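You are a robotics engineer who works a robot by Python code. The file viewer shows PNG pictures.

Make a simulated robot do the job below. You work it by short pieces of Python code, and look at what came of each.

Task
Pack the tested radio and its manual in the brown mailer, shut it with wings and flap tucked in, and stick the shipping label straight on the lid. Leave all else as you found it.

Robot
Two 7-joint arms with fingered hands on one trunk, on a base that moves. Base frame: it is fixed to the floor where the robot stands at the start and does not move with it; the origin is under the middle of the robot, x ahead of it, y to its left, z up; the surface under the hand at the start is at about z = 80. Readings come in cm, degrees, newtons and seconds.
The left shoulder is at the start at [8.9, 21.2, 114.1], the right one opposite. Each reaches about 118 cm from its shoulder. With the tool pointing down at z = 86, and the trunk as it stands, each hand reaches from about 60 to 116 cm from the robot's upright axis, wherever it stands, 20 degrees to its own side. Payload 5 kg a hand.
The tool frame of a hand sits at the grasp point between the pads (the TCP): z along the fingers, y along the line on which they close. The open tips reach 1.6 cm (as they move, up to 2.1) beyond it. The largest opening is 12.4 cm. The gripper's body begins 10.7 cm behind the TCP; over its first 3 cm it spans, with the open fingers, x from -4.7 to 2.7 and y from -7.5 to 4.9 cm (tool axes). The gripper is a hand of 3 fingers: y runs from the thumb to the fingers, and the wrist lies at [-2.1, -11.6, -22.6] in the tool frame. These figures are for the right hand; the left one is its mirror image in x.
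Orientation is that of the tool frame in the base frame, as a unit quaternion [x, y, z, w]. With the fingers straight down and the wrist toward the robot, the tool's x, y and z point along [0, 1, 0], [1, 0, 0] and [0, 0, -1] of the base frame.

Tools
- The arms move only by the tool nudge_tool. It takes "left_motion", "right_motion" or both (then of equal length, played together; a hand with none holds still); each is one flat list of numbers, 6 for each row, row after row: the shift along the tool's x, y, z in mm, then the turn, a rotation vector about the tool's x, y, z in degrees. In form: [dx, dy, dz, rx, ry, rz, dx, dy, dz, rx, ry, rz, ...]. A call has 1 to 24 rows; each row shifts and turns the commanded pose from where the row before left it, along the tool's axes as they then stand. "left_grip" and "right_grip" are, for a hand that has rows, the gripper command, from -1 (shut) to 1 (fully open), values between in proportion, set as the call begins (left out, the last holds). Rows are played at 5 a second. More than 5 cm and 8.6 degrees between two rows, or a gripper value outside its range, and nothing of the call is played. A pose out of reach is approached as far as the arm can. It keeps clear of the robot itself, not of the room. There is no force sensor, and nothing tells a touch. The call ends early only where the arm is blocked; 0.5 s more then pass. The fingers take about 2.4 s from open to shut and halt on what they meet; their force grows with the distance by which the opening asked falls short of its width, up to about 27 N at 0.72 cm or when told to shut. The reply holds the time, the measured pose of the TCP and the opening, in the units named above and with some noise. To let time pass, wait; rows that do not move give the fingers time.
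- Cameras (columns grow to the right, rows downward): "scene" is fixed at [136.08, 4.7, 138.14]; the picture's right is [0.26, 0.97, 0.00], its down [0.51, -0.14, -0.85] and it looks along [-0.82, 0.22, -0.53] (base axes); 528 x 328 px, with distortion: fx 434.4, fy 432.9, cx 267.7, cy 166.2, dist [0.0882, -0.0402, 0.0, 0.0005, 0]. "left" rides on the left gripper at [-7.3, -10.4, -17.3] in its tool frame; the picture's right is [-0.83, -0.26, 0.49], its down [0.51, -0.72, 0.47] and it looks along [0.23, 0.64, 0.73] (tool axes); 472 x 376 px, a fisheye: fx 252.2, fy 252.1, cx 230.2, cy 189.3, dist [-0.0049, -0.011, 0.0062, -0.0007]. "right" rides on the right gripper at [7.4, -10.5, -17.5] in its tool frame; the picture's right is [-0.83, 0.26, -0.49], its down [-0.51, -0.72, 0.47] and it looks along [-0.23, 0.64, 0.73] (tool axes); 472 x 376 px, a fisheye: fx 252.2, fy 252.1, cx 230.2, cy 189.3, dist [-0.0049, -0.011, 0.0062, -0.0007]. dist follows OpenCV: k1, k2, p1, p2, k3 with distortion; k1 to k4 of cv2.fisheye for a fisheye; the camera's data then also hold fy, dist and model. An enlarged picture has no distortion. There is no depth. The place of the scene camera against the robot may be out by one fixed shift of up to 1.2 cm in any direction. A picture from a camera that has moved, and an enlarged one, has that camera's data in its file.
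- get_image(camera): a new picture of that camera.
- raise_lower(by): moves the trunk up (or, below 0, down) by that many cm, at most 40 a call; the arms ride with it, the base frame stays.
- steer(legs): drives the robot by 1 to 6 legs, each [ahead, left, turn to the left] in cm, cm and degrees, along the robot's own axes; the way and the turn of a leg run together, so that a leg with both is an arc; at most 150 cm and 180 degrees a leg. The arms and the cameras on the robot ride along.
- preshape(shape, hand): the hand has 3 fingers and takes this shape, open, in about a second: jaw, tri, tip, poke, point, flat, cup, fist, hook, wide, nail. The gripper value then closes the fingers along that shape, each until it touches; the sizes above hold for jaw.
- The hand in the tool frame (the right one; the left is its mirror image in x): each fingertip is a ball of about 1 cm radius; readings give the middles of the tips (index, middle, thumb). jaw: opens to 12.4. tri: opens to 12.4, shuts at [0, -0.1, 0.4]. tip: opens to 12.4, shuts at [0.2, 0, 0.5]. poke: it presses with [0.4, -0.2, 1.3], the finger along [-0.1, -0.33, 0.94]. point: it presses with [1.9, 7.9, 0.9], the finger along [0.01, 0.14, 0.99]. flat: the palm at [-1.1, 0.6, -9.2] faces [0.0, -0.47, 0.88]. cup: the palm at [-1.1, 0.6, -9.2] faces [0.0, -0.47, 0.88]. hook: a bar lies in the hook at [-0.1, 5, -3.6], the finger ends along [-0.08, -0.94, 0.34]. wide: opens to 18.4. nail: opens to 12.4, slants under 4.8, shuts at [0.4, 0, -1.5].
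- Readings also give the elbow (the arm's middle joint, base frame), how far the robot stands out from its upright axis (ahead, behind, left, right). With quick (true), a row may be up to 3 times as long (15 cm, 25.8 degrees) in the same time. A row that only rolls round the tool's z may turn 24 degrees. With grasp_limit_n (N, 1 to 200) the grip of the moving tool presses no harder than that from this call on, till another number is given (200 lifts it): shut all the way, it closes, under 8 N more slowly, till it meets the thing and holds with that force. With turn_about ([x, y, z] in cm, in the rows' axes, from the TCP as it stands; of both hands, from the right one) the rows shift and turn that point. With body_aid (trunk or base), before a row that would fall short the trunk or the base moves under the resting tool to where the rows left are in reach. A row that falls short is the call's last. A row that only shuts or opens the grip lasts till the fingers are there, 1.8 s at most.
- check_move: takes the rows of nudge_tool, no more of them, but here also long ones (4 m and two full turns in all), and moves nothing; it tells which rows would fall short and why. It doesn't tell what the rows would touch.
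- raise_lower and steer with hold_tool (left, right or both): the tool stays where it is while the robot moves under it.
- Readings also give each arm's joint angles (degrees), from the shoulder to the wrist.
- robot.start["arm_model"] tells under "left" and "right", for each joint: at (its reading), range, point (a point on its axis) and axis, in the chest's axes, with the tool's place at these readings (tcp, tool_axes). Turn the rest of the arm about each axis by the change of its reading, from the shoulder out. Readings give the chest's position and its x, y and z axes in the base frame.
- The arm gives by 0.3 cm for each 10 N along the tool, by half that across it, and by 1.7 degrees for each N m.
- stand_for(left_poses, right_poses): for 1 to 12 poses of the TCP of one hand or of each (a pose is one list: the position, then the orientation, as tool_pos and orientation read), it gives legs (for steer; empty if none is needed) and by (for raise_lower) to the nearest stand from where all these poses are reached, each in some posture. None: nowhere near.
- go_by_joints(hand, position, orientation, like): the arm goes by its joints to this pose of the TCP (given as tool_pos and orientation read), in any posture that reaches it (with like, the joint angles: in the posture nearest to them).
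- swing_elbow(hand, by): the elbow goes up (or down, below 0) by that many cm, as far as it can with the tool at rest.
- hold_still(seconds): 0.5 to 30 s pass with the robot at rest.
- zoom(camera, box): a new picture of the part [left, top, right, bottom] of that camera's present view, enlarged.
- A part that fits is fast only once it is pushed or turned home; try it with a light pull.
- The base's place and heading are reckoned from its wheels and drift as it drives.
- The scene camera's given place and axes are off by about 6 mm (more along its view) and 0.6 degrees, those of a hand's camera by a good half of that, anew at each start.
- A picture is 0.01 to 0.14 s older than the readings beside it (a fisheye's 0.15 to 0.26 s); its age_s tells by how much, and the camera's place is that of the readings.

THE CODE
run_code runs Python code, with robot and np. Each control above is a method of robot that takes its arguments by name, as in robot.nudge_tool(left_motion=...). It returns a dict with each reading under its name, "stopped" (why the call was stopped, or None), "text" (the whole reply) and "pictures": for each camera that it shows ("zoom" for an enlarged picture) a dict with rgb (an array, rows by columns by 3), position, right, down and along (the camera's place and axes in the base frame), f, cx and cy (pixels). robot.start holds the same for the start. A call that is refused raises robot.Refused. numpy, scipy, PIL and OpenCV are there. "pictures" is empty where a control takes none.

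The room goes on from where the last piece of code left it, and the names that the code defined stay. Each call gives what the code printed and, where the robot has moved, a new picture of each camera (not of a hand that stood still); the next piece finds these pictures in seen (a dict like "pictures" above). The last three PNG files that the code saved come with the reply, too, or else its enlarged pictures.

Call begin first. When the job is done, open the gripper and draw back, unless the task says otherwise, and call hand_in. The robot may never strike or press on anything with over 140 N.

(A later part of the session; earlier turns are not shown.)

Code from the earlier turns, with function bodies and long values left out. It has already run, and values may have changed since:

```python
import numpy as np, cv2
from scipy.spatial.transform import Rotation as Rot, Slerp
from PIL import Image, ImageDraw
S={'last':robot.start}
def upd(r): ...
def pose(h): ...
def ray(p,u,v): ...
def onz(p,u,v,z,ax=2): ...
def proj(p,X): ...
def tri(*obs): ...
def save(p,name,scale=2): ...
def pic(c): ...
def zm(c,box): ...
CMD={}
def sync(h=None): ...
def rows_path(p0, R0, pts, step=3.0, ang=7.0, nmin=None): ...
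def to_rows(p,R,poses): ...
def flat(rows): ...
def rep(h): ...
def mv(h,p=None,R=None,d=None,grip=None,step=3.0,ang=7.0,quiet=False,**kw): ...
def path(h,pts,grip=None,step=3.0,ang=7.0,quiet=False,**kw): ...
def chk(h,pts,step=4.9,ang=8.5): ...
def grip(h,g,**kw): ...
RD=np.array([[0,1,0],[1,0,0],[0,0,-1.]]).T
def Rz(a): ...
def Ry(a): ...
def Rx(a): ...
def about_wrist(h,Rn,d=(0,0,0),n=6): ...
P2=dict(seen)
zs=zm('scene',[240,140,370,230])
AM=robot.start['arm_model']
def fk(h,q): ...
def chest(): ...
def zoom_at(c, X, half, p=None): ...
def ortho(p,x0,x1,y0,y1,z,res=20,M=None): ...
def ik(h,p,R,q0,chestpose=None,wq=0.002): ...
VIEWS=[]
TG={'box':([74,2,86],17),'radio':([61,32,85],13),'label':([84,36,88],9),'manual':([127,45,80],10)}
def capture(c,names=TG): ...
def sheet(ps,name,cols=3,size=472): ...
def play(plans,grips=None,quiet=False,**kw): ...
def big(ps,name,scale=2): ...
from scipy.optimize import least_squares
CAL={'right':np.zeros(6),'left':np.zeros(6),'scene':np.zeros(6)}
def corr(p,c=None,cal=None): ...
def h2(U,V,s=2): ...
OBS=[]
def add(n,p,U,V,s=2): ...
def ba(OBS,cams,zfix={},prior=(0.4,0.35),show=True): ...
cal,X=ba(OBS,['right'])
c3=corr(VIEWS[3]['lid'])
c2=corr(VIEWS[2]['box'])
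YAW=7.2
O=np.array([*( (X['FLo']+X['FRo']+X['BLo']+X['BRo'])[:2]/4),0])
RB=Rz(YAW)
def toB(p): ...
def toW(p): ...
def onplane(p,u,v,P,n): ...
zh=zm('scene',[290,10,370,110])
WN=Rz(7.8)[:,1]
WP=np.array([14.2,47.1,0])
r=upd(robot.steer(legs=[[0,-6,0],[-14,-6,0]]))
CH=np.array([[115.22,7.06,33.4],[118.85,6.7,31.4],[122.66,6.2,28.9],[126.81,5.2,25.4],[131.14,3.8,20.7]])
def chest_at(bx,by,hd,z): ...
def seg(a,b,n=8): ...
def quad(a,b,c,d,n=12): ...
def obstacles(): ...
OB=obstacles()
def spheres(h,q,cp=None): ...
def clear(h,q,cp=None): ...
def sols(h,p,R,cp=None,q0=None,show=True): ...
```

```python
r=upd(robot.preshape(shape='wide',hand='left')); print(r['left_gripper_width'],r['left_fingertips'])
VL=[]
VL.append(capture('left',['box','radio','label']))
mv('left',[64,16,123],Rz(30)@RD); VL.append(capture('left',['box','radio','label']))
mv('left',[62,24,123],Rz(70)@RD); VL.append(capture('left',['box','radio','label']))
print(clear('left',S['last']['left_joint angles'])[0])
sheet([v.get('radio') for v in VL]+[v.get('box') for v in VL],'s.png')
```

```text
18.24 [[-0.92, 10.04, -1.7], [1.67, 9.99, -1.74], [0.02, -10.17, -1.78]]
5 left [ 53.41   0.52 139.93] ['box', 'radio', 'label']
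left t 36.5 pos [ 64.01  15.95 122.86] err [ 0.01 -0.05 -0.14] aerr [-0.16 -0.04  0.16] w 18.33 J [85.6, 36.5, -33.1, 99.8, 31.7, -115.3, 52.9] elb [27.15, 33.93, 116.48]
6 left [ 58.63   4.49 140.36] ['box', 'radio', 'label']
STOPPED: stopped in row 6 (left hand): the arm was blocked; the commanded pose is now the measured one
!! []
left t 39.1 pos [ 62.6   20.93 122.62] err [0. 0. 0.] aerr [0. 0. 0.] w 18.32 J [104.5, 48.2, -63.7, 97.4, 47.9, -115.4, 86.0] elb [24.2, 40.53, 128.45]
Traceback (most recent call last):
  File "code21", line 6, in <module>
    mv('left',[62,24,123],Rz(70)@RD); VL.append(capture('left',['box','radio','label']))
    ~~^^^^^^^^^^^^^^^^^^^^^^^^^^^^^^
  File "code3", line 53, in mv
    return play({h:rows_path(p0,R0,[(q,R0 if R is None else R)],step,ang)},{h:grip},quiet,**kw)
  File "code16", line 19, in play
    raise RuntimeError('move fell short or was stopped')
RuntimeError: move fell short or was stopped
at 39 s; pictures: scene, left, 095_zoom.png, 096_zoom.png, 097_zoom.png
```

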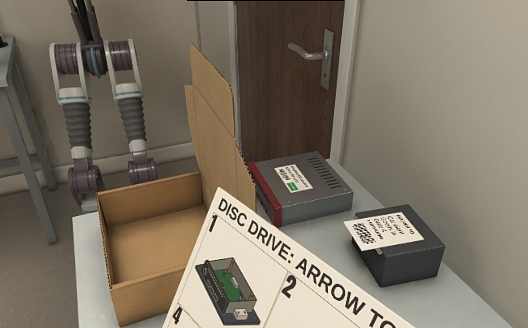

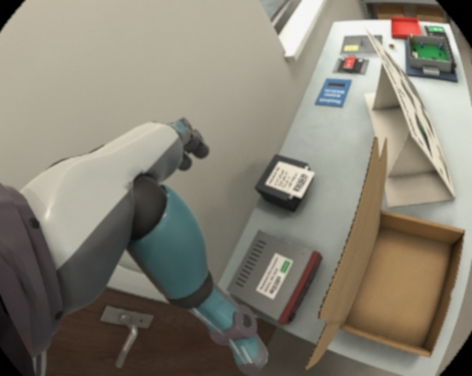

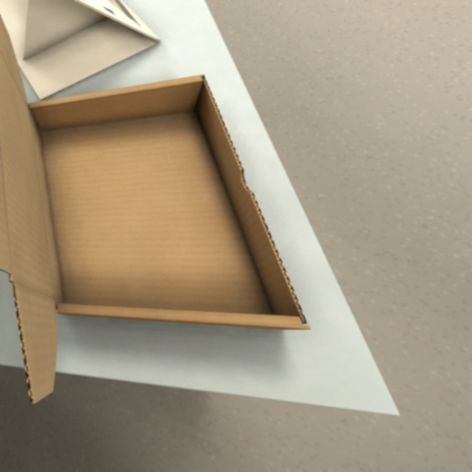

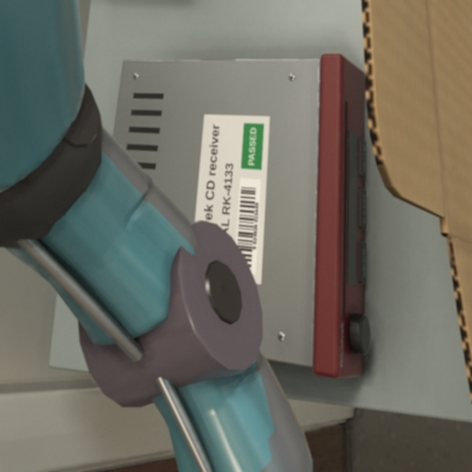

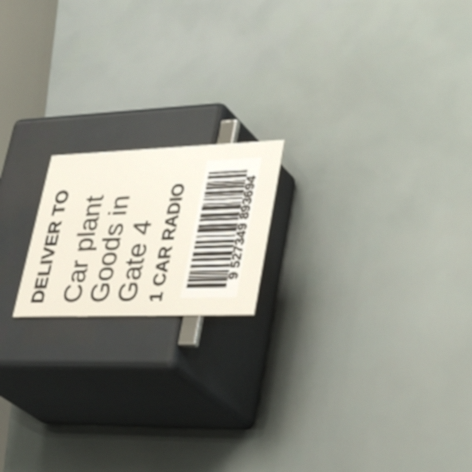

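```python
p=pic('left'); p['cam']='left'; d={'raw':p,'cam':'left'}
for n in ['box','radio','label','manual']: d[n]=zoom_at('left',*TG[n],p)
VIEWS.append(d); VL.append(d)
def sim(h,poses,q=None,cp=None,sub=2):
    # least-change tracking of poses; gives joint path
    q=np.array(S['last'][h+'_joint angles'] if q is None else q,float); c,C=cp or chest(); rg=np.array(AM[h]['range']); out=[]
    for p,R in poses:
        pl=C.T@(p-c); Rl=C.T@R
        for it in range(30):
            a,A,pts,ax=fk(h,q); e=np.r_[pl-a,Rot.from_matrix(Rl@A.T).as_rotvec()*30]
            if np.linalg.norm(e)<0.03: break
            J=np.vstack([np.cross(ax,a-pts).T,ax.T*30]); e2=e*min(1,2/np.linalg.norm(e))
            free=np.ones(7,bool)
            for k in range(3):
                Jf=J*free; dq=np.degrees(Jf.T@np.linalg.solve(Jf@Jf.T+1.0*np.eye(6),e2))
                bad=((q+dq<rg[:,0])&(dq<0))|((q+dq>rg[:,1])&(dq>0))
                if not (bad&free).any(): break
                free&=~bad
            q=np.clip(q+dq*free,rg[:,0],rg[:,1])
        out.append((q.copy(),np.linalg.norm(e)))
    return out
def preview(h,pts,q=None,cp=None,start=None,verbose=True):
    ps=rows_path(*(start or CMD[h]),[(np.array(p,float),R) for p,R in pts]); res=sim(h,ps,q,cp); worst={}
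    for qq,e in res:
        cl,P=clear(h,qq,cp)
        for k,v in cl.items(): worst[k]=min(worst.get(k,(999,'')),v)
    if verbose: print('end q',qq.round(0),'elb',P[3].round(0),'maxerr',round(max(e for _,e in res),2),worst)
    return qq,worst
print(preview('left',[([64,16,123],Rz(30)@RD)]))
mv('left',[64,16,123],Rz(30)@RD)
preview('left',[([62.6,20.9,122.6],Rz(58)@RD)])
big([VL[1]['radio'],VL[2]['radio']],'a.png');big([VL[0]['box'],VL[1]['box']],'b.png');big([VL[2]['box'],VL[0]['radio']],'c.png')
```

```text
end q [ 104.   49.  -63.  100.   52. -102.   68.] elb [ 24.  41. 128.] maxerr 0.02 {'lid': (13.2, 'hand'), 'sign': (34.5, 'hand'), 'handle': (18.5, 'elb'), 'wall': (-1.0, 'elb'), 'table': (39.2, 'elb')}
(array([ 104.21,   48.67,  -62.69,   99.63,   52.17, -102.24,   68.13]), {'lid': (13.2, 'hand'), 'sign': (34.5, 'hand'), 'handle': (18.5, 'elb'), 'wall': (-1.0, 'elb'), 'table': (39.2, 'elb')})
STOPPED: stopped in row 2 (left hand): the arm was blocked; the commanded pose is now the measured one
!! []
left t 39.9 pos [ 62.73  20.72 122.38] err [0. 0. 0.] aerr [0. 0. 0.] w 18.32 J [105.1, 48.4, -64.6, 97.6, 48.4, -114.4, 85.3] elb [24.18, 40.68, 129.04]
Traceback (most recent call last):
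  File "code22", line 31, in <module>
    mv('left',[64,16,123],Rz(30)@RD)
    ~~^^^^^^^^^^^^^^^^^^^^^^^^^^^^^^
  File "code3", line 53, in mv
    return play({h:rows_path(p0,R0,[(q,R0 if R is None else R)],step,ang)},{h:grip},quiet,**kw)
  File "code16", line 19, in play
    raise RuntimeError('move fell short or was stopped')
RuntimeError: move fell short or was stopped
at 40 s; pictures: scene, left, 102_zoom.png, 103_zoom.png, 104_zoom.png
```

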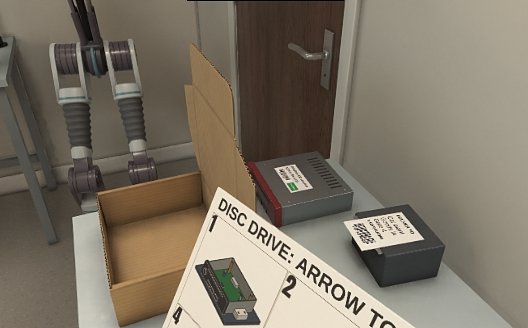

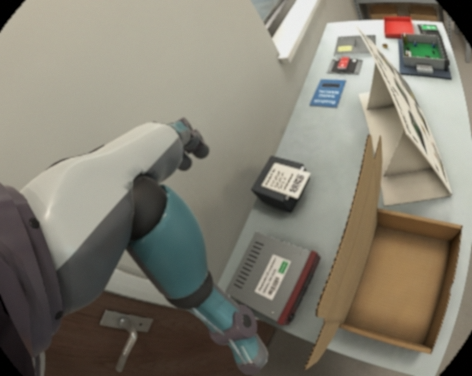

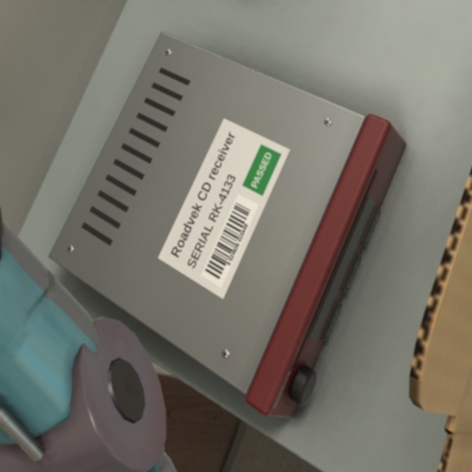

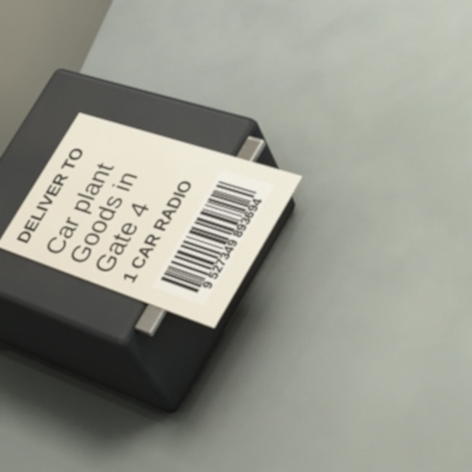

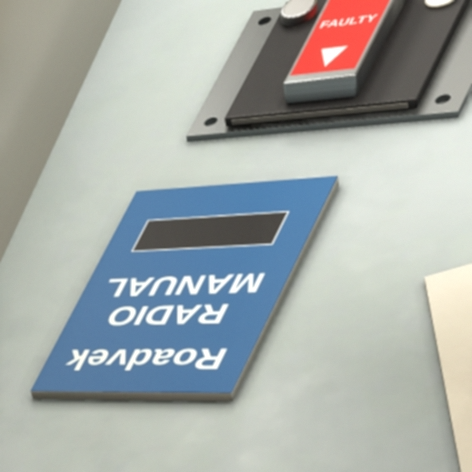

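```python
big([VL[1]['radio'],VL[2]['radio']],'a.png');big([VL[0]['box'],VL[1]['box']],'b.png');big([VL[2]['box'],VL[0]['radio']],'c.png')
r=upd(robot.steer(legs=[[0,-16,0]])); sync(); print(r['robot x, y, heading'],r['stands out']); rep('left')
print(clear('left',S['last']['left_joint angles'])[0])
```

```text
[-14.98, -30.31, 0.1] [86.3, 26.0, 64.0, 60.3]
left t 42.4 pos [ 62.69   4.55 122.36] err [0. 0. 0.] aerr [0. 0. 0.] w 18.32 J [105.1, 48.4, -64.6, 97.7, 48.5, -114.5, 85.3] elb [24.11, 24.61, 128.72]
{'lid': (14.0, 'hand'), 'sign': (35.2, 'hand'), 'handle': (24.6, 'elb'), 'wall': (15.3, 'elb'), 'table': (39.6, 'elb')}
at 42 s; pictures: scene, right, left, a.png, b.png, c.png
```

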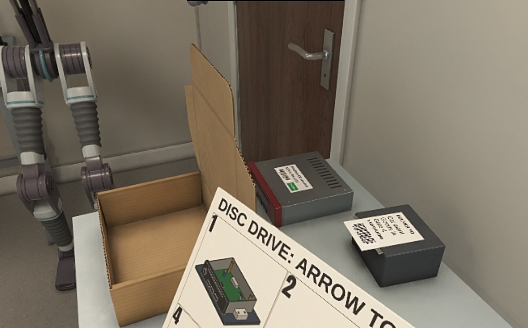

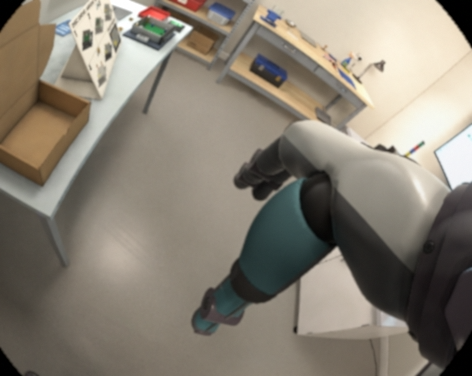

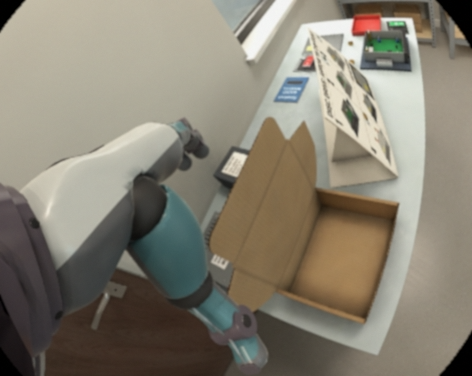

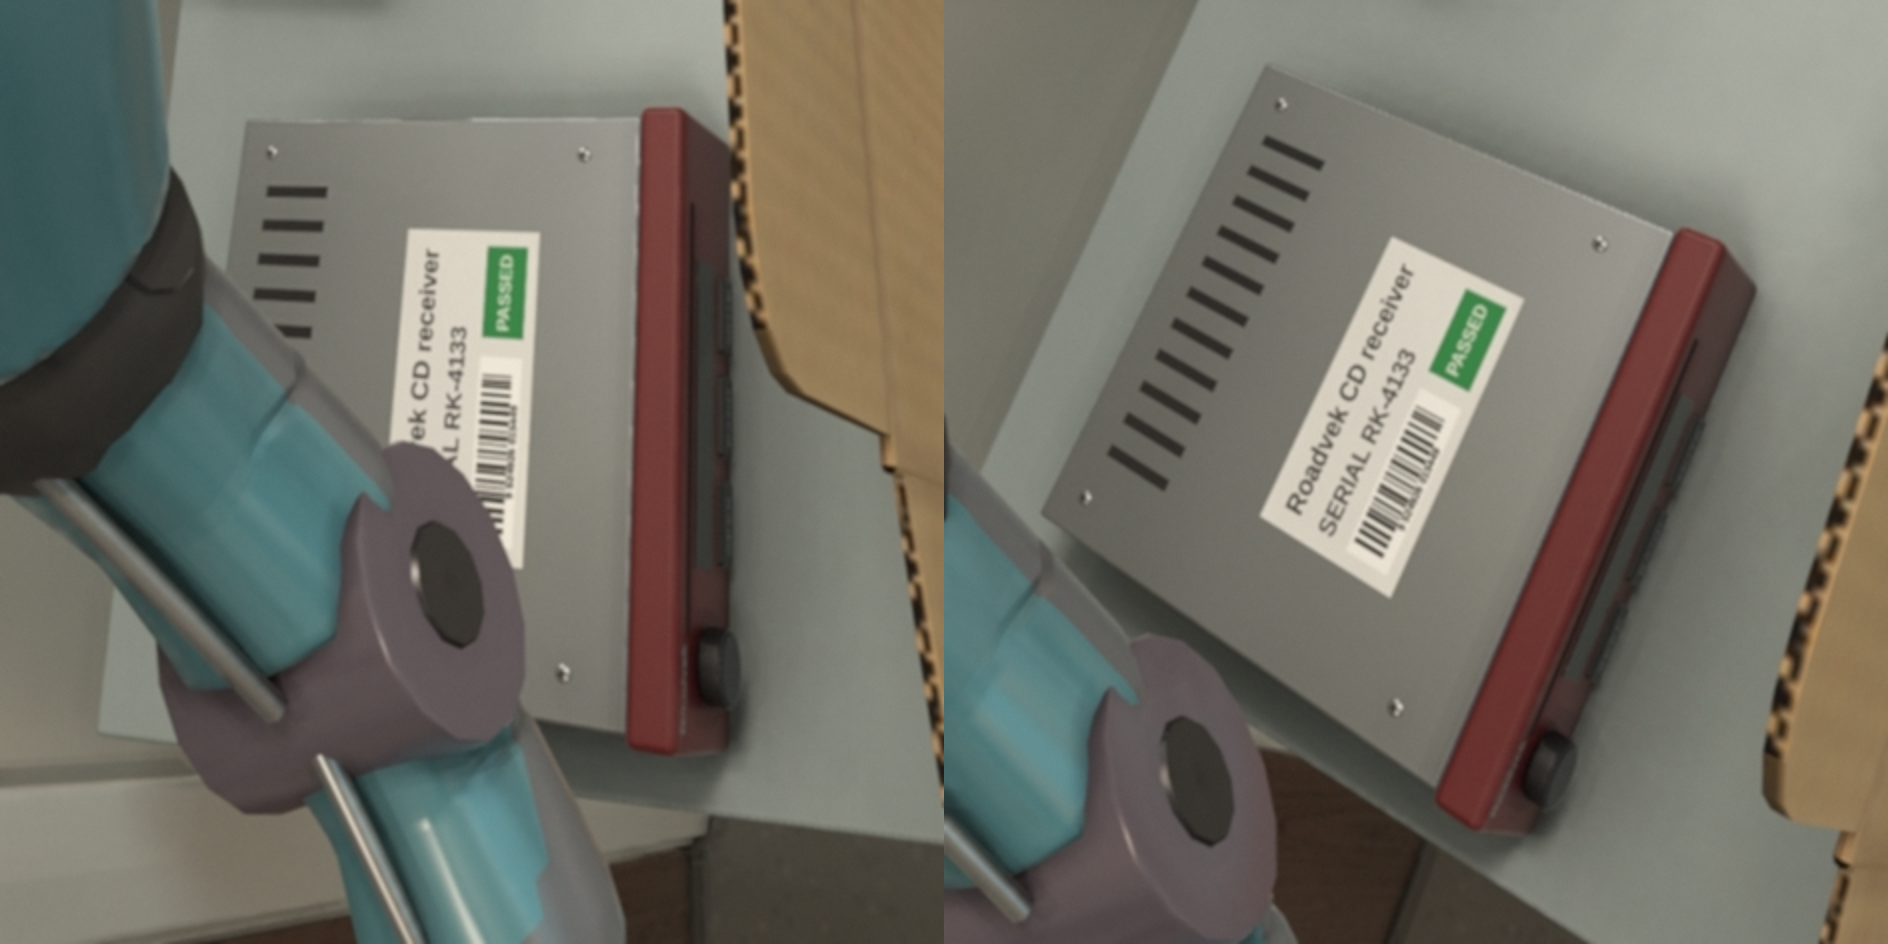

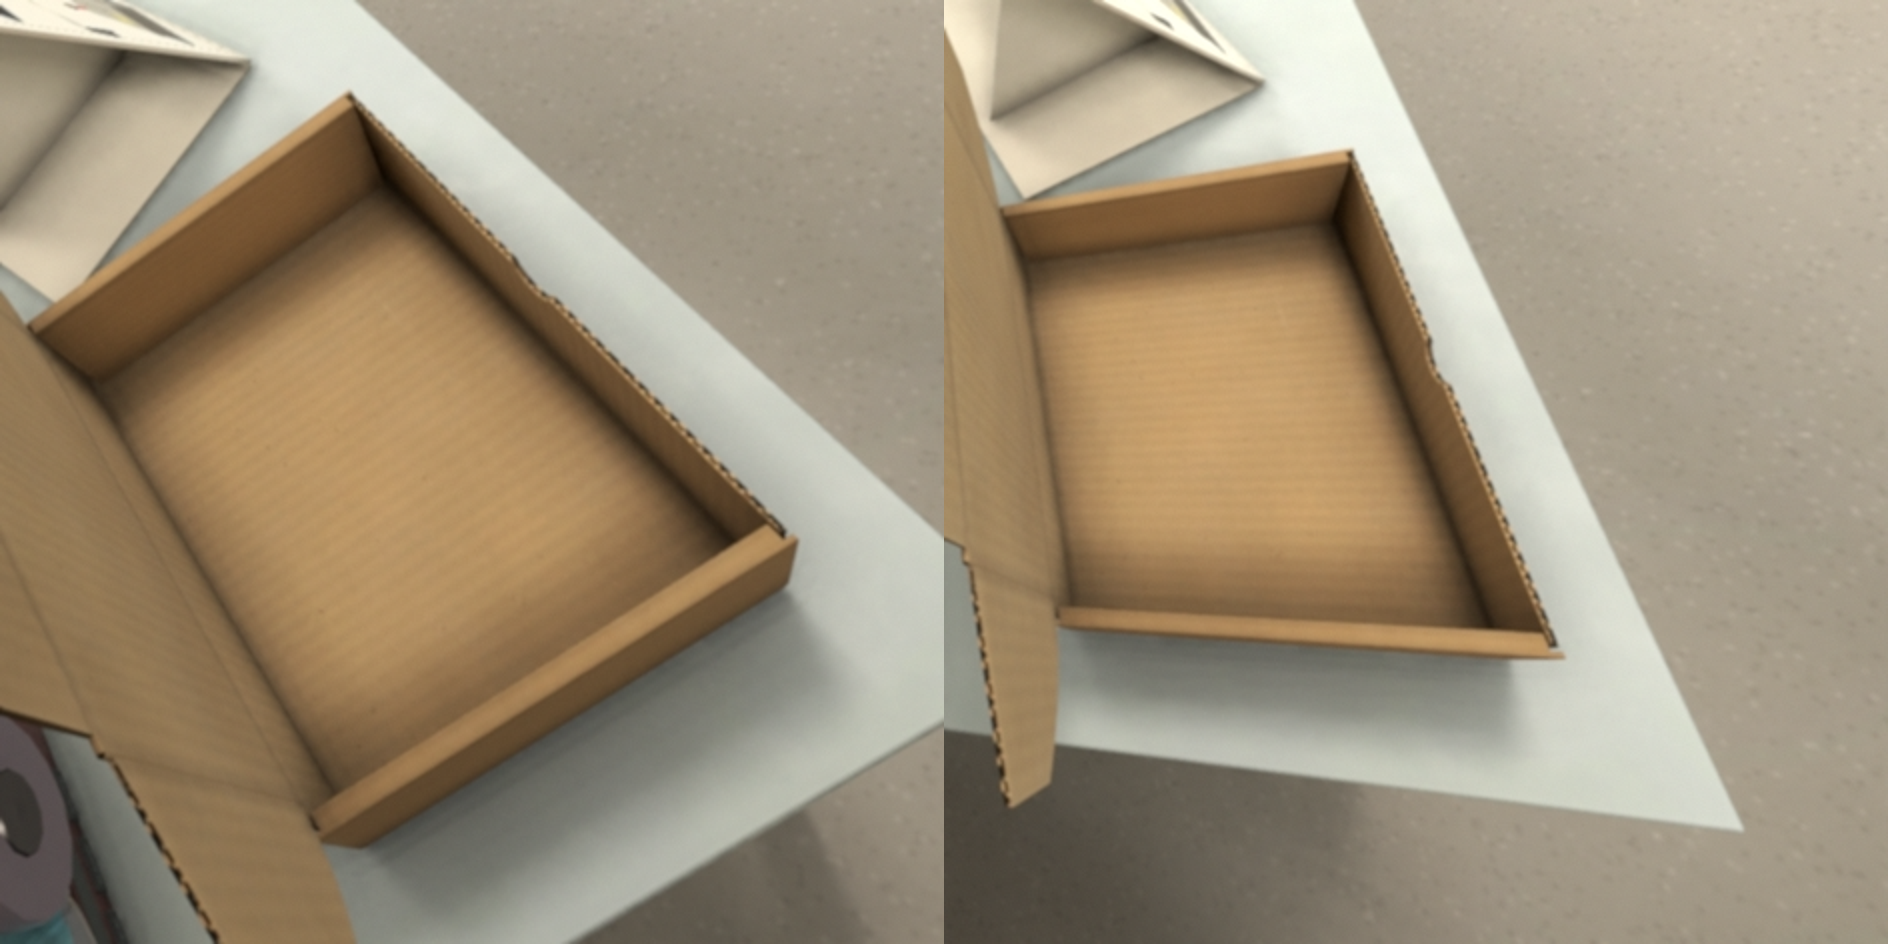

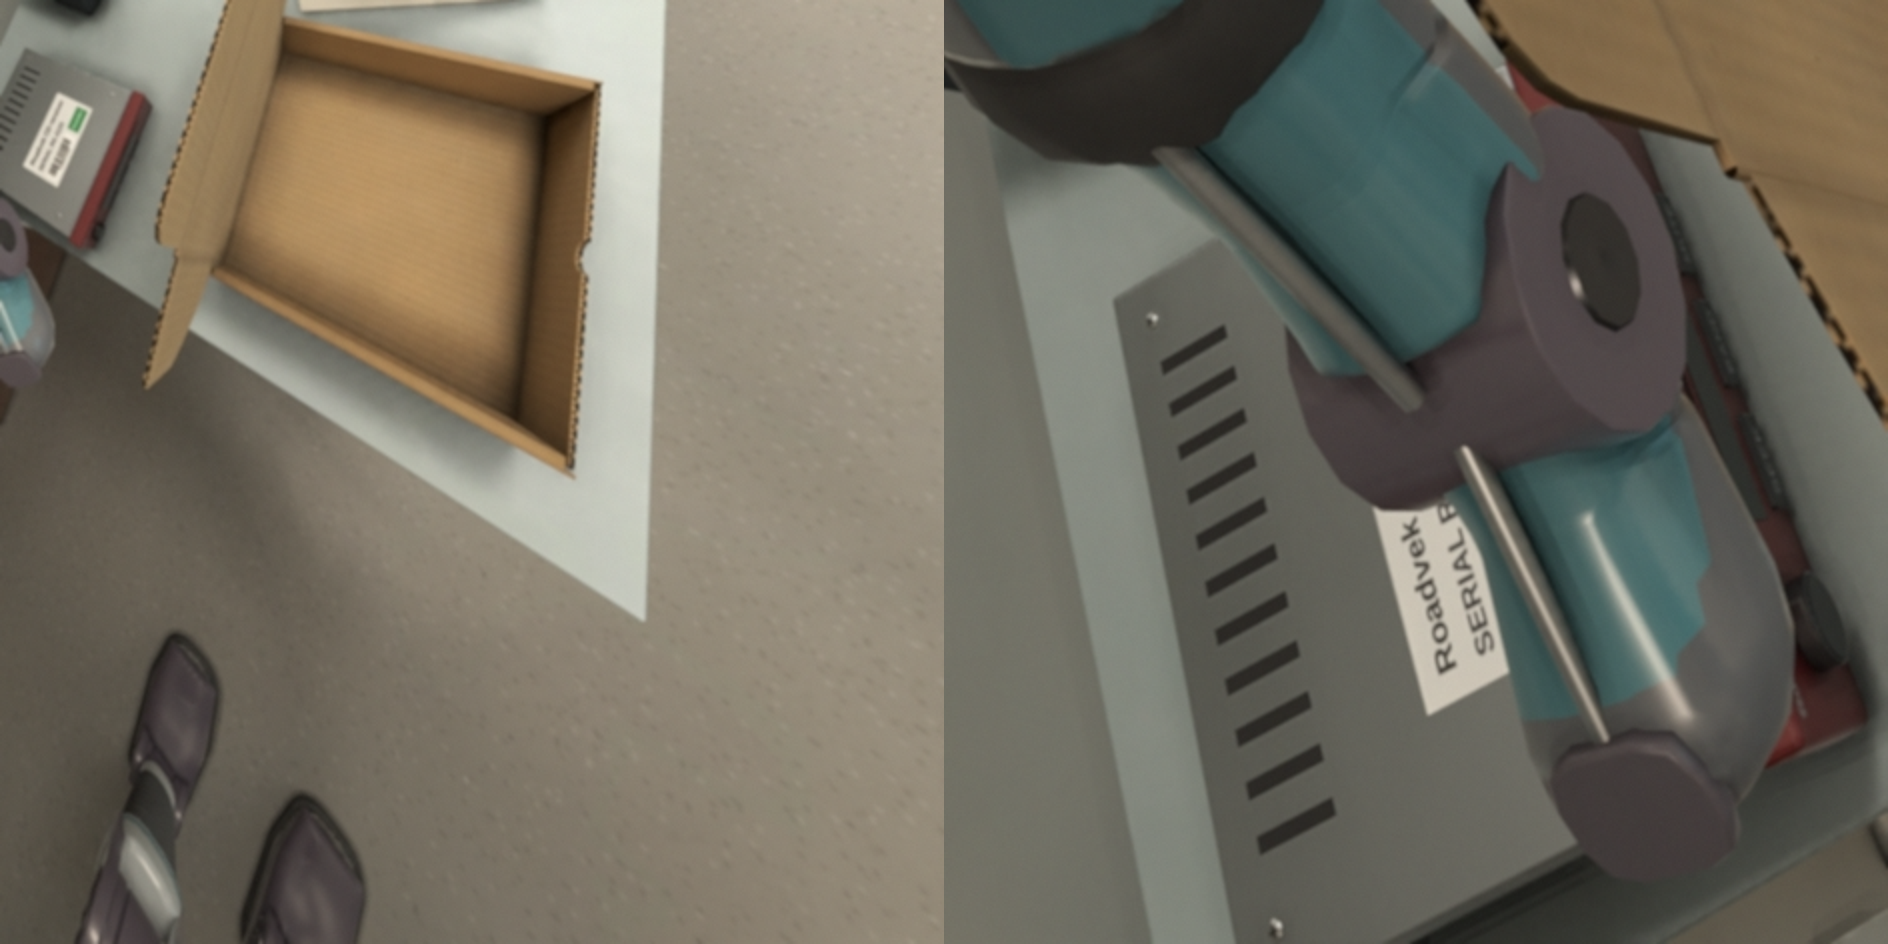

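```python
zsb=zm('scene',[60,160,230,328]); zsb['cam']='scene'; zs['cam']='scene'
zsl=zm('scene',[335,195,455,295]); zsl['cam']='scene'
big([zsb],'a.png'); big([zs],'b.png'); big([zsl,VL[1]['label'],VL[2]['label']],'c.png',1.5)
```

```text
at 42 s; pictures: a.png, b.png
```

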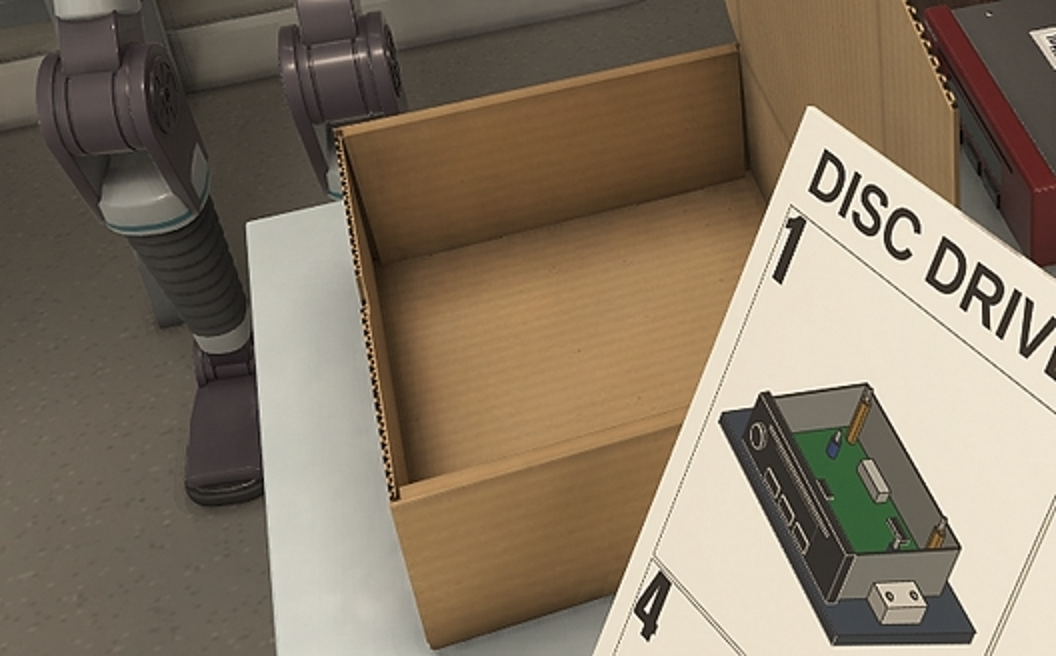

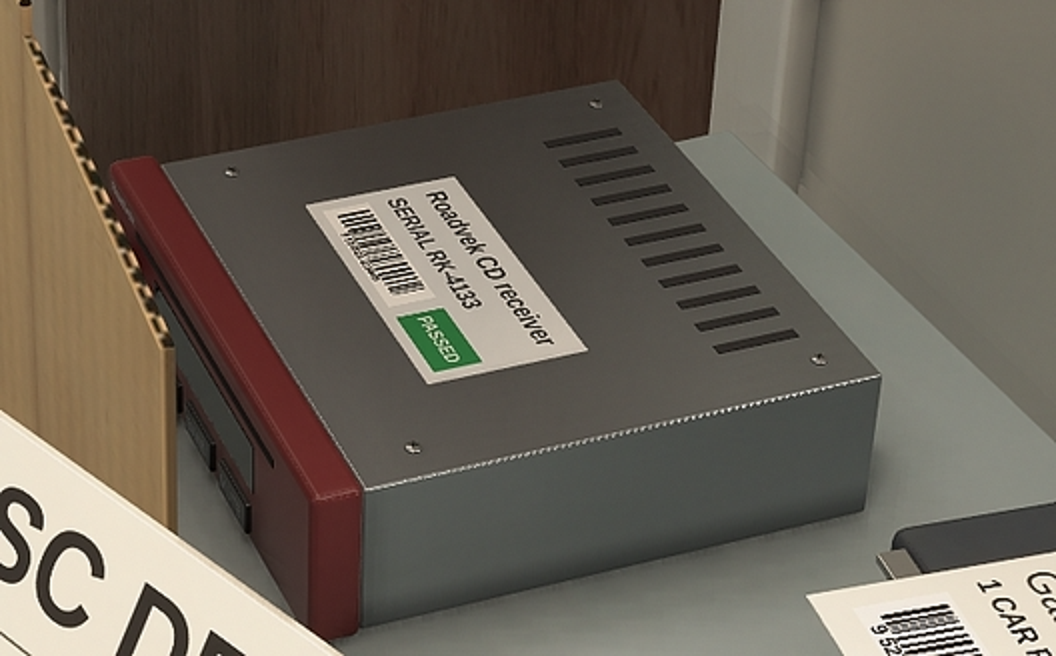

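```python
zsl=zm('scene',[320,180,470,300]); zsl['cam']='scene'
for v in VL:
    for k in v:
        if isinstance(v[k],dict): v[k]['stand']=1
ST={1:np.zeros(3)}
def corr(p,c=None,cal=None,st=None):
    c=c or p['cam']; d=CAL[c] if cal is None else cal
    A=np.stack([p['right'],p['down'],p['along']],1)
    U,_,Vt=np.linalg.svd(A);A=U@Vt
    q=dict(p); pos=np.array(p['position'])+A@d[3:]
    A=A@Rot.from_rotvec(np.radians(d[:3])).as_matrix()
    if p.get('stand') and st is not False:
        s=(st or ST)[p['stand']]; Rr=Rz(s[2]); pos=Rr@(pos-O)+O+[s[0],s[1],0]; A=Rr@A
    q['position']=pos
    q['right'],q['down'],q['along']=A.T; return q
for n,uv in dict(tc=(246,222),FLo=(335,127),BLo=(737,41),FRo=(391,505),bFR=(432,649),iBL=(750,172)).items(): add(n,zsb,*uv)
for n,uv in dict(sNF=(231,173),sFF=(412,447),sFB=(818,359),sNB=(596,103),kNF=(305,205),kNB=(455,176),kFB=(588,350),kFF=(428,385),rFB=(881,374),rNB=(614,79)).items(): add(n,zs,*uv)
for n,uv in dict(sFB=(271,152),sFF=(583,154),sNF=(563,672),kFB=(408,229),kFF=(540,232),kNF=(523,568),rFB=(247,121)).items(): add(n,VL[1]['radio'],*uv)
for n,uv in dict(sFB=(337,104),sFF=(655,243),sNF=(452,707),sNB=(141,497),kFB=(448,237),kFF=(580,298),kNF=(447,597),kNB=(315,516),rFB=(323,64),rNB=(97,513)).items(): add(n,VL[2]['radio'],*uv)
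for n,uv in dict(sFB=(208,319),sNB=(331,928),kNB=(484,714),rFB=(170,298)).items(): add(n,VL[0]['radio'],*uv)
for n,uv in dict(FRo=(349,94),FLo=(797,540),iBR=(95,383)).items(): add(n,VL[0]['box'],*uv)
for n,uv in dict(FRo=(407,151),FLo=(620,657),iBR=(84,264),tc=(799,829),sg=(81,199)).items(): add(n,VL[1]['box'],*uv)
for n,uv in dict(FRo=(601,84),FLo=(574,477),tc=(645,620),sg=(302,10)).items(): add(n,VL[2]['box'],*uv)
for n,uv in dict(lFB=(50,155),lFF=(285,140),lNF=(256,316),lNB=(13,317)).items(): add(n,VL[1]['label'],*uv,s=1)
for n,uv in dict(lFB=(79,112),lFF=(302,177),lNF=(215,329)).items(): add(n,VL[2]['label'],*uv,s=1)
for n,uv in dict(lNF=(126,115),lNB=(290,83),lFB=(344,160),lFF=(176,194)).items(): add(n,zsl,*uv,s=1)
def ba(OBS,cams,stands=[],planes=[],show=True,fixed={}):
    names=sorted({o[0] for o in OBS}); nc=6*len(cams); ns=3*len(stands)
    X0=[fixed[m] if m in fixed else tri(*[(corr(p),u,v) for n,p,u,v in OBS if n==m])[0] for m in names]
    def unpack(x):
        cal=dict(CAL); st=dict(ST)
        for i,c in enumerate(cams): cal[c]=x[6*i:6*i+6]
        for i,s in enumerate(stands): st[s]=x[nc+3*i:nc+3*i+3]
        return cal,st,x[nc+ns:].reshape(-1,3)
    def errs(x):
        cal,st,X=unpack(x); cache={}; out=[]
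        for n,p,u,v in OBS:
            if id(p) not in cache: cache[id(p)]=corr(p,cal=cal[p['cam']],st=st)
            q=cache[id(p)]; w=ray(q,u,v); d=X[names.index(n)]-q['position']; out.append((d/np.linalg.norm(d)-w,np.linalg.norm(d)))
        return out
    def f(x):
        cal,st,X=unpack(x); res=[]
        for c in cams:
            k=2.5 if c=='scene' else 1
            res+=list(cal[c][:3]/0.3/k)+list(cal[c][3:]/0.3/k)
        for s in stands: res+=list(st[s]/1.0)
        for e,_ in errs(x): res+=list(e/0.002)
        for pl in planes:
            z=np.array([X[names.index(n)][2] for n in pl]); res+=list((z-z.mean())/0.05)
        for m in fixed:
            if m in names: res+=list((X[names.index(m)]-fixed[m])/0.05)
        return np.array(res)
    s=least_squares(f,np.r_[np.ravel([CAL[c] for c in cams]),np.ravel([ST[s] for s in stands]),np.ravel(X0)],loss='soft_l1',max_nfev=25)
    cal,st,X=unpack(s.x); X=dict(zip(names,X)); E=errs(s.x)
    if show:
        print({c:cal[c] for c in cams},{k:st[k] for k in stands})
        for m in names: print(m,X[m],np.array([np.linalg.norm(e)*d for (e,d),o in zip(E,OBS) if o[0]==m]))
    return cal,st,X
cal,st,X=ba(OBS,['right','left','scene'],[1],[['FLo','FRo','BLo','BRo'],['kNF','kNB','kFB','kFF','rFB','rNB'],['bFL','bFR','tc']])
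CAL.update(cal);ST.update(st)
```

```text
{'right': array([-0.16, -0.32,  0.38,  0.05, -0.23, -0.1 ]), 'left': array([-0.07,  0.41, -0.05, -0.17, -0.14, -0.87]), 'scene': array([-0.37,  0.35,  0.14,  0.45,  0.09,  0.36])} {1: array([ 0.52,  0.08, -0.38])}
BLo [59.62 11.55 88.7 ] [0.1  0.03 0.02 0.04 0.05 0.18]
BRo [84.91 14.88 88.72] [0.14 0.07 0.12 0.12 0.08]
FLo [62.04 -8.34 88.7 ] [0.1  0.09 0.08 0.04 0.56 0.1  0.14 0.03 0.1 ]
FRo [87.45 -5.   88.69] [0.01 0.07 0.08 0.05 0.1  0.08 0.07 0.08 0.06]
bFL [62.02 -8.19 80.31] [0.07 0.03]
bFR [87.54 -4.94 80.32] [0.09 0.07 0.06]
iBL [60.53 11.67 80.86] [0.06 0.03 0.04]
iBR [84.02 14.51 81.14] [0.15 0.09 0.06 0.17 0.14 0.1  0.32]
kFB [66.84 34.15 85.13] [0.05 0.14 0.1 ]
kFF [67.26 29.18 85.13] [0.05 0.1  0.07]
kNB [56.98 33.3  85.13] [0.06 0.05 0.08]
kNF [57.31 28.41 85.13] [0.03 0.1  0.09]
lFB [89.07 45.51 87.77] [0.17 0.1  0.04]
lFF [88.95 34.19 87.63] [0.08 0.06 0.02]
lNB [81.49 45.88 87.76] [0.15 0.25]
lNF [81.37 34.25 87.61] [0.07 0.08 0.02]
rFB [70.11 41.72 85.12] [0.03 0.2  0.04 0.15]
rNB [52.62 40.33 85.13] [0.04 0.01]
sFB [69.03 40.32 85.17] [0.04 0.22 0.03 0.13]
sFF [69.94 27.89 85.18] [0.09 0.12 0.06]
sNB [53.99 39.13 85.15] [0.03 0.04 0.05]
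sNF [54.85 26.75 85.1 ] [0.07 0.12 0.08]
sg [89.74 14.71 80.44] [0.18 0.1  0.04 0.11 0.12]
tc [ 56.95 -14.68  80.3 ] [0.03 0.04 0.08 0.06 0.09]
at 42 s; pictures: 111_zoom.png
```

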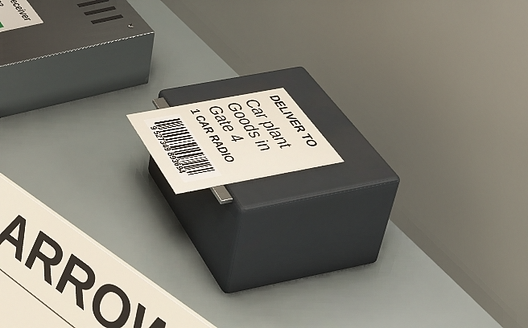

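```python
XW=dict(X)
O=np.array([*((X['FLo']+X['FRo']+X['BLo']+X['BRo'])[:2]/4),0]); d=X['FRo']+X['BRo']-X['FLo']-X['BLo']; YAW=np.degrees(np.arctan2(d[1],d[0])); RB=Rz(YAW); print(O,YAW)
d=X['sFB']+X['sFF']-X['sNB']-X['sNF']; ry=np.degrees(np.arctan2(d[1],d[0])); rc=(X['sFB']+X['sFF']+X['sNB']+X['sNF'])/4; rc[2]=0; print(rc,ry)
def grid(img,x0,x1,y0,y1,res,step=2,col=(0,255,255)):
    im=Image.fromarray(img); D=ImageDraw.Draw(im,'RGBA')
    for x in np.arange(np.ceil(x0/step)*step,x1,step):
        u=(x-x0)*res; D.line([(u,0),(u,im.height)],fill=col+(70,)); D.text((u+2,2),'%g'%x,fill=(255,255,0,255))
    for y in np.arange(np.ceil(y0/step)*step,y1,step):
        v=(y1-y)*res; D.line([(0,v),(im.width,v)],fill=col+(70,)); D.text((2,v+1),'%g'%y,fill=(255,255,0,255))
    return np.array(im)
a=[grid(ortho(corr(p),-12,12,-12,12,85.13,35,(rc,Rz(ry))),-12,12,-12,12,35) for p in (VL[2]['radio'],zs)]
big(a,'a.png',1)
```

```text
[73.5   3.27  0.  ] 7.492865503144359
[61.95 33.52  0.  ] 4.426410280882632
at 42 s; pictures: a.png
```

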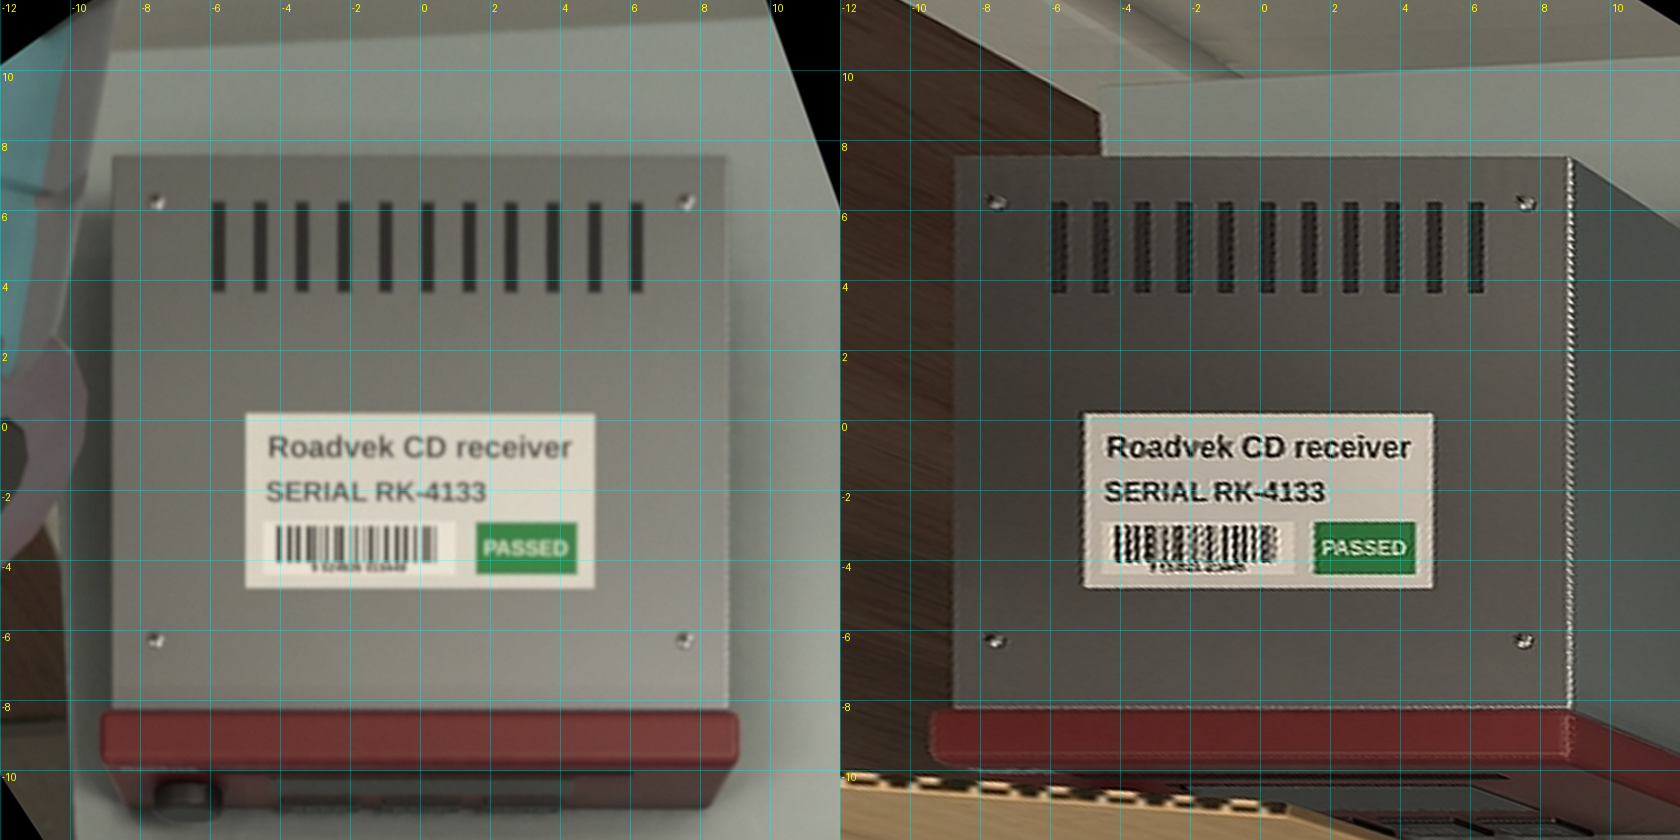

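```python
OB=obstacles()
qn=[70,20,-15,90,25,-105,20]
RG=Rz(ry)@RD
for b in [(-15,-18,10,131),(-22,-22,15,131),(-22,-12,5,131)]:
  for z in (81.5,95):
    print(b,z); s=sols('left',[62,32.7,z],RG,chest_at(*b),qn,show=False)
    for q,cl,P in s:
        if -35<q[2]<35: print('  ',q.round(0),P[3].round(0),{k:v[0] for k,v in cl.items()})
```

```text
(-15, -18, 10, 131) 81.5
   [ 56.  39. -30.  81.  40. -61.  12.] [  6.  36. 101.] {'lid': 11.4, 'sign': 35.1, 'handle': -2.2, 'wall': 1.1, 'table': 6.8}
   [ 51.  30. -15.  81.  32. -68.   3.] [ 7. 31. 96.] {'lid': 11.4, 'sign': 35.1, 'handle': 1.5, 'wall': 6.4, 'table': 6.6}
   [ 50.  19.   0.  81.  23. -73.  -9.] [ 9. 23. 92.] {'lid': 11.4, 'sign': 35.1, 'handle': 5.0, 'wall': 10.0, 'table': 3.1}
   [ 51.   7.  15.  81.  11. -77. -22.] [12. 15. 91.] {'lid': 11.4, 'sign': 35.1, 'handle': 8.6, 'wall': 11.9, 'table': 2.0}
   [ 56.  -4.  30.  81.  -0. -78. -35.] [17.  7. 93.] {'lid': 10.7, 'sign': 35.1, 'handle': 12.0, 'wall': 12.0, 'table': 3.7}
(-15, -18, 10, 131) 95
   [ 63.  43. -30.  88.  45. -73.  15.] [  8.  39. 106.] {'lid': 12.4, 'sign': 32.3, 'handle': -1.0, 'wall': -1.6, 'table': 16.4}
   [ 58.  33. -15.  88.  36. -80.   6.] [ 10.  34. 100.] {'lid': 12.4, 'sign': 32.3, 'handle': 0.1, 'wall': 4.3, 'table': 10.9}
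   [ 56.  21.   0.  88.  24. -87.  -5.] [13. 25. 96.] {'lid': 12.4, 'sign': 32.3, 'handle': 5.1, 'wall': 9.3, 'table': 6.7}
   [ 58.   7.  15.  88.  10. -91. -20.] [17. 16. 95.] {'lid': 12.4, 'sign': 32.3, 'handle': 9.9, 'wall': 11.9, 'table': 5.5}
   [ 63.  -5.  30.  88.  -5. -92. -34.] [21.  7. 97.] {'lid': 9.4, 'sign': 32.3, 'handle': 13.9, 'wall': 12.0, 'table': 8.0}
(-22, -22, 15, 131) 81.5
   [ 68.  25. -30.  58.  40. -58.  -2.] [  7.  27. 103.] {'lid': 11.4, 'sign': 35.1, 'handle': 3.3, 'wall': 8.3, 'table': 6.8}
   [ 65.  19. -15.  58.  30. -63.  -9.] [  8.  23. 100.] {'lid': 11.4, 'sign': 35.1, 'handle': 4.9, 'wall': 10.1, 'table': 6.8}
   [ 64.  11.   0.  58.  19. -66. -18.] [ 9. 18. 99.] {'lid': 11.4, 'sign': 35.1, 'handle': 7.0, 'wall': 11.9, 'table': 6.8}
   [ 65.   3.  15.  58.   8. -68. -27.] [12. 13. 99.] {'lid': 11.4, 'sign': 35.1, 'handle': 9.2, 'wall': 11.9, 'table': 6.8}
   [ 68.  -4.  30.  58.  -4. -68. -36.] [ 15.   8. 100.] {'lid': 11.4, 'sign': 35.1, 'handle': 11.3, 'wall': 12.0, 'table': 6.8}
(-22, -22, 15, 131) 95
   [ 74.  29. -30.  67.  41. -70.   2.] [  7.  30. 107.] {'lid': 12.4, 'sign': 32.3, 'handle': 5.2, 'wall': 6.9, 'table': 17.9}
   [ 70.  21. -15.  67.  30. -75.  -5.] [  9.  25. 104.] {'lid': 12.4, 'sign': 32.3, 'handle': 6.7, 'wall': 9.2, 'table': 14.5}
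   [ 69.  12.   0.  67.  18. -80. -14.] [ 12.  19. 102.] {'lid': 12.4, 'sign': 32.3, 'handle': 9.4, 'wall': 11.7, 'table': 12.7}
   [ 70.   3.  15.  67.   5. -82. -25.] [ 15.  13. 102.] {'lid': 12.4, 'sign': 32.3, 'handle': 11.8, 'wall': 11.9, 'table': 12.8}
   [ 74.  -6.  30.  67.  -8. -81. -35.] [ 18.   7. 104.] {'lid': 11.1, 'sign': 32.3, 'handle': 14.4, 'wall': 12.0, 'table': 14.9}
(-22, -12, 5, 131) 81.5
   [ 59.  36. -30.  75.  36. -62.  15.] [  6.  38. 101.] {'lid': 11.4, 'sign': 35.1, 'handle': -3.4, 'wall': -1.0, 'table': 6.8}
   [ 55.  27. -15.  75.  28. -67.   6.] [ 7. 33. 97.] {'lid': 11.4, 'sign': 35.1, 'handle': 0.0, 'wall': 4.4, 'table': 6.8}
   [ 53.  17.   0.  75.  18. -71.  -5.] [ 8. 26. 94.] {'lid': 11.4, 'sign': 35.1, 'handle': 3.8, 'wall': 8.8, 'table': 4.3}
   [ 55.   6.  15.  75.   7. -74. -17.] [10. 18. 93.] {'lid': 11.4, 'sign': 35.1, 'handle': 7.1, 'wall': 11.9, 'table': 3.5}
   [ 59.  -4.  30.  75.  -4. -74. -29.] [14. 11. 94.] {'lid': 11.4, 'sign': 35.1, 'handle': 10.2, 'wall': 11.9, 'table': 5.2}
(-22, -12, 5, 131) 95
   [ 66.  40. -30.  83.  41. -73.  18.] [  8.  41. 106.] {'lid': 12.4, 'sign': 32.3, 'handle': -1.8, 'wall': -3.5, 'table': 16.5}
   [ 61.  30. -15.  83.  31. -80.   9.] [  9.  35. 101.] {'lid': 12.4, 'sign': 32.3, 'handle': -1.2, 'wall': 2.3, 'table': 11.5}
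   [ 59.  19.   0.  83.  19. -85.  -3.] [11. 28. 97.] {'lid': 12.4, 'sign': 32.3, 'handle': 3.9, 'wall': 8.3, 'table': 7.9}
   [ 61.   6.  15.  83.   6. -88. -16.] [15. 19. 96.] {'lid': 12.4, 'sign': 32.3, 'handle': 8.9, 'wall': 11.9, 'table': 7.1}
   [ 66.  -5.  30.  83.  -8. -88. -29.] [18. 10. 99.] {'lid': 11.3, 'sign': 32.3, 'handle': 12.6, 'wall': 11.9, 'table': 9.5}
at 42 s; pictures: none, as the robot has not moved
```

```python
ps=corr(dict(P2['scene'],cam='scene'))
Image.fromarray(np.array(P2['scene']['rgb'][:260,:200],np.uint8)).resize((800,1040),Image.BICUBIC).save('a.png')
L=onz(ps,53,244,0); print(L,onz(ps,52,188,0)); print([onz(ps,17,38,z) for z in (70,75,80,85,90)], proj(ps,[L+[0,0,z] for z in (70,75,80,85,90)]))
```

```text
[-34.66 -48.59   0.  ] [-81.9  -54.94   0.  ]
[array([-119.2 ,  -58.27,   70.  ]), array([-100.4,  -53.6,   75. ]), array([-81.61, -48.92,  80.  ]), array([-62.81, -44.25,  85.  ]), array([-44.02, -39.57,  90.  ])] [[  1.96 101.72]
 [ -2.79  88.86]
 [ -7.72  75.54]
 [-12.86  61.7 ]
 [-18.21  47.34]]
at 42 s; pictures: a.png
```

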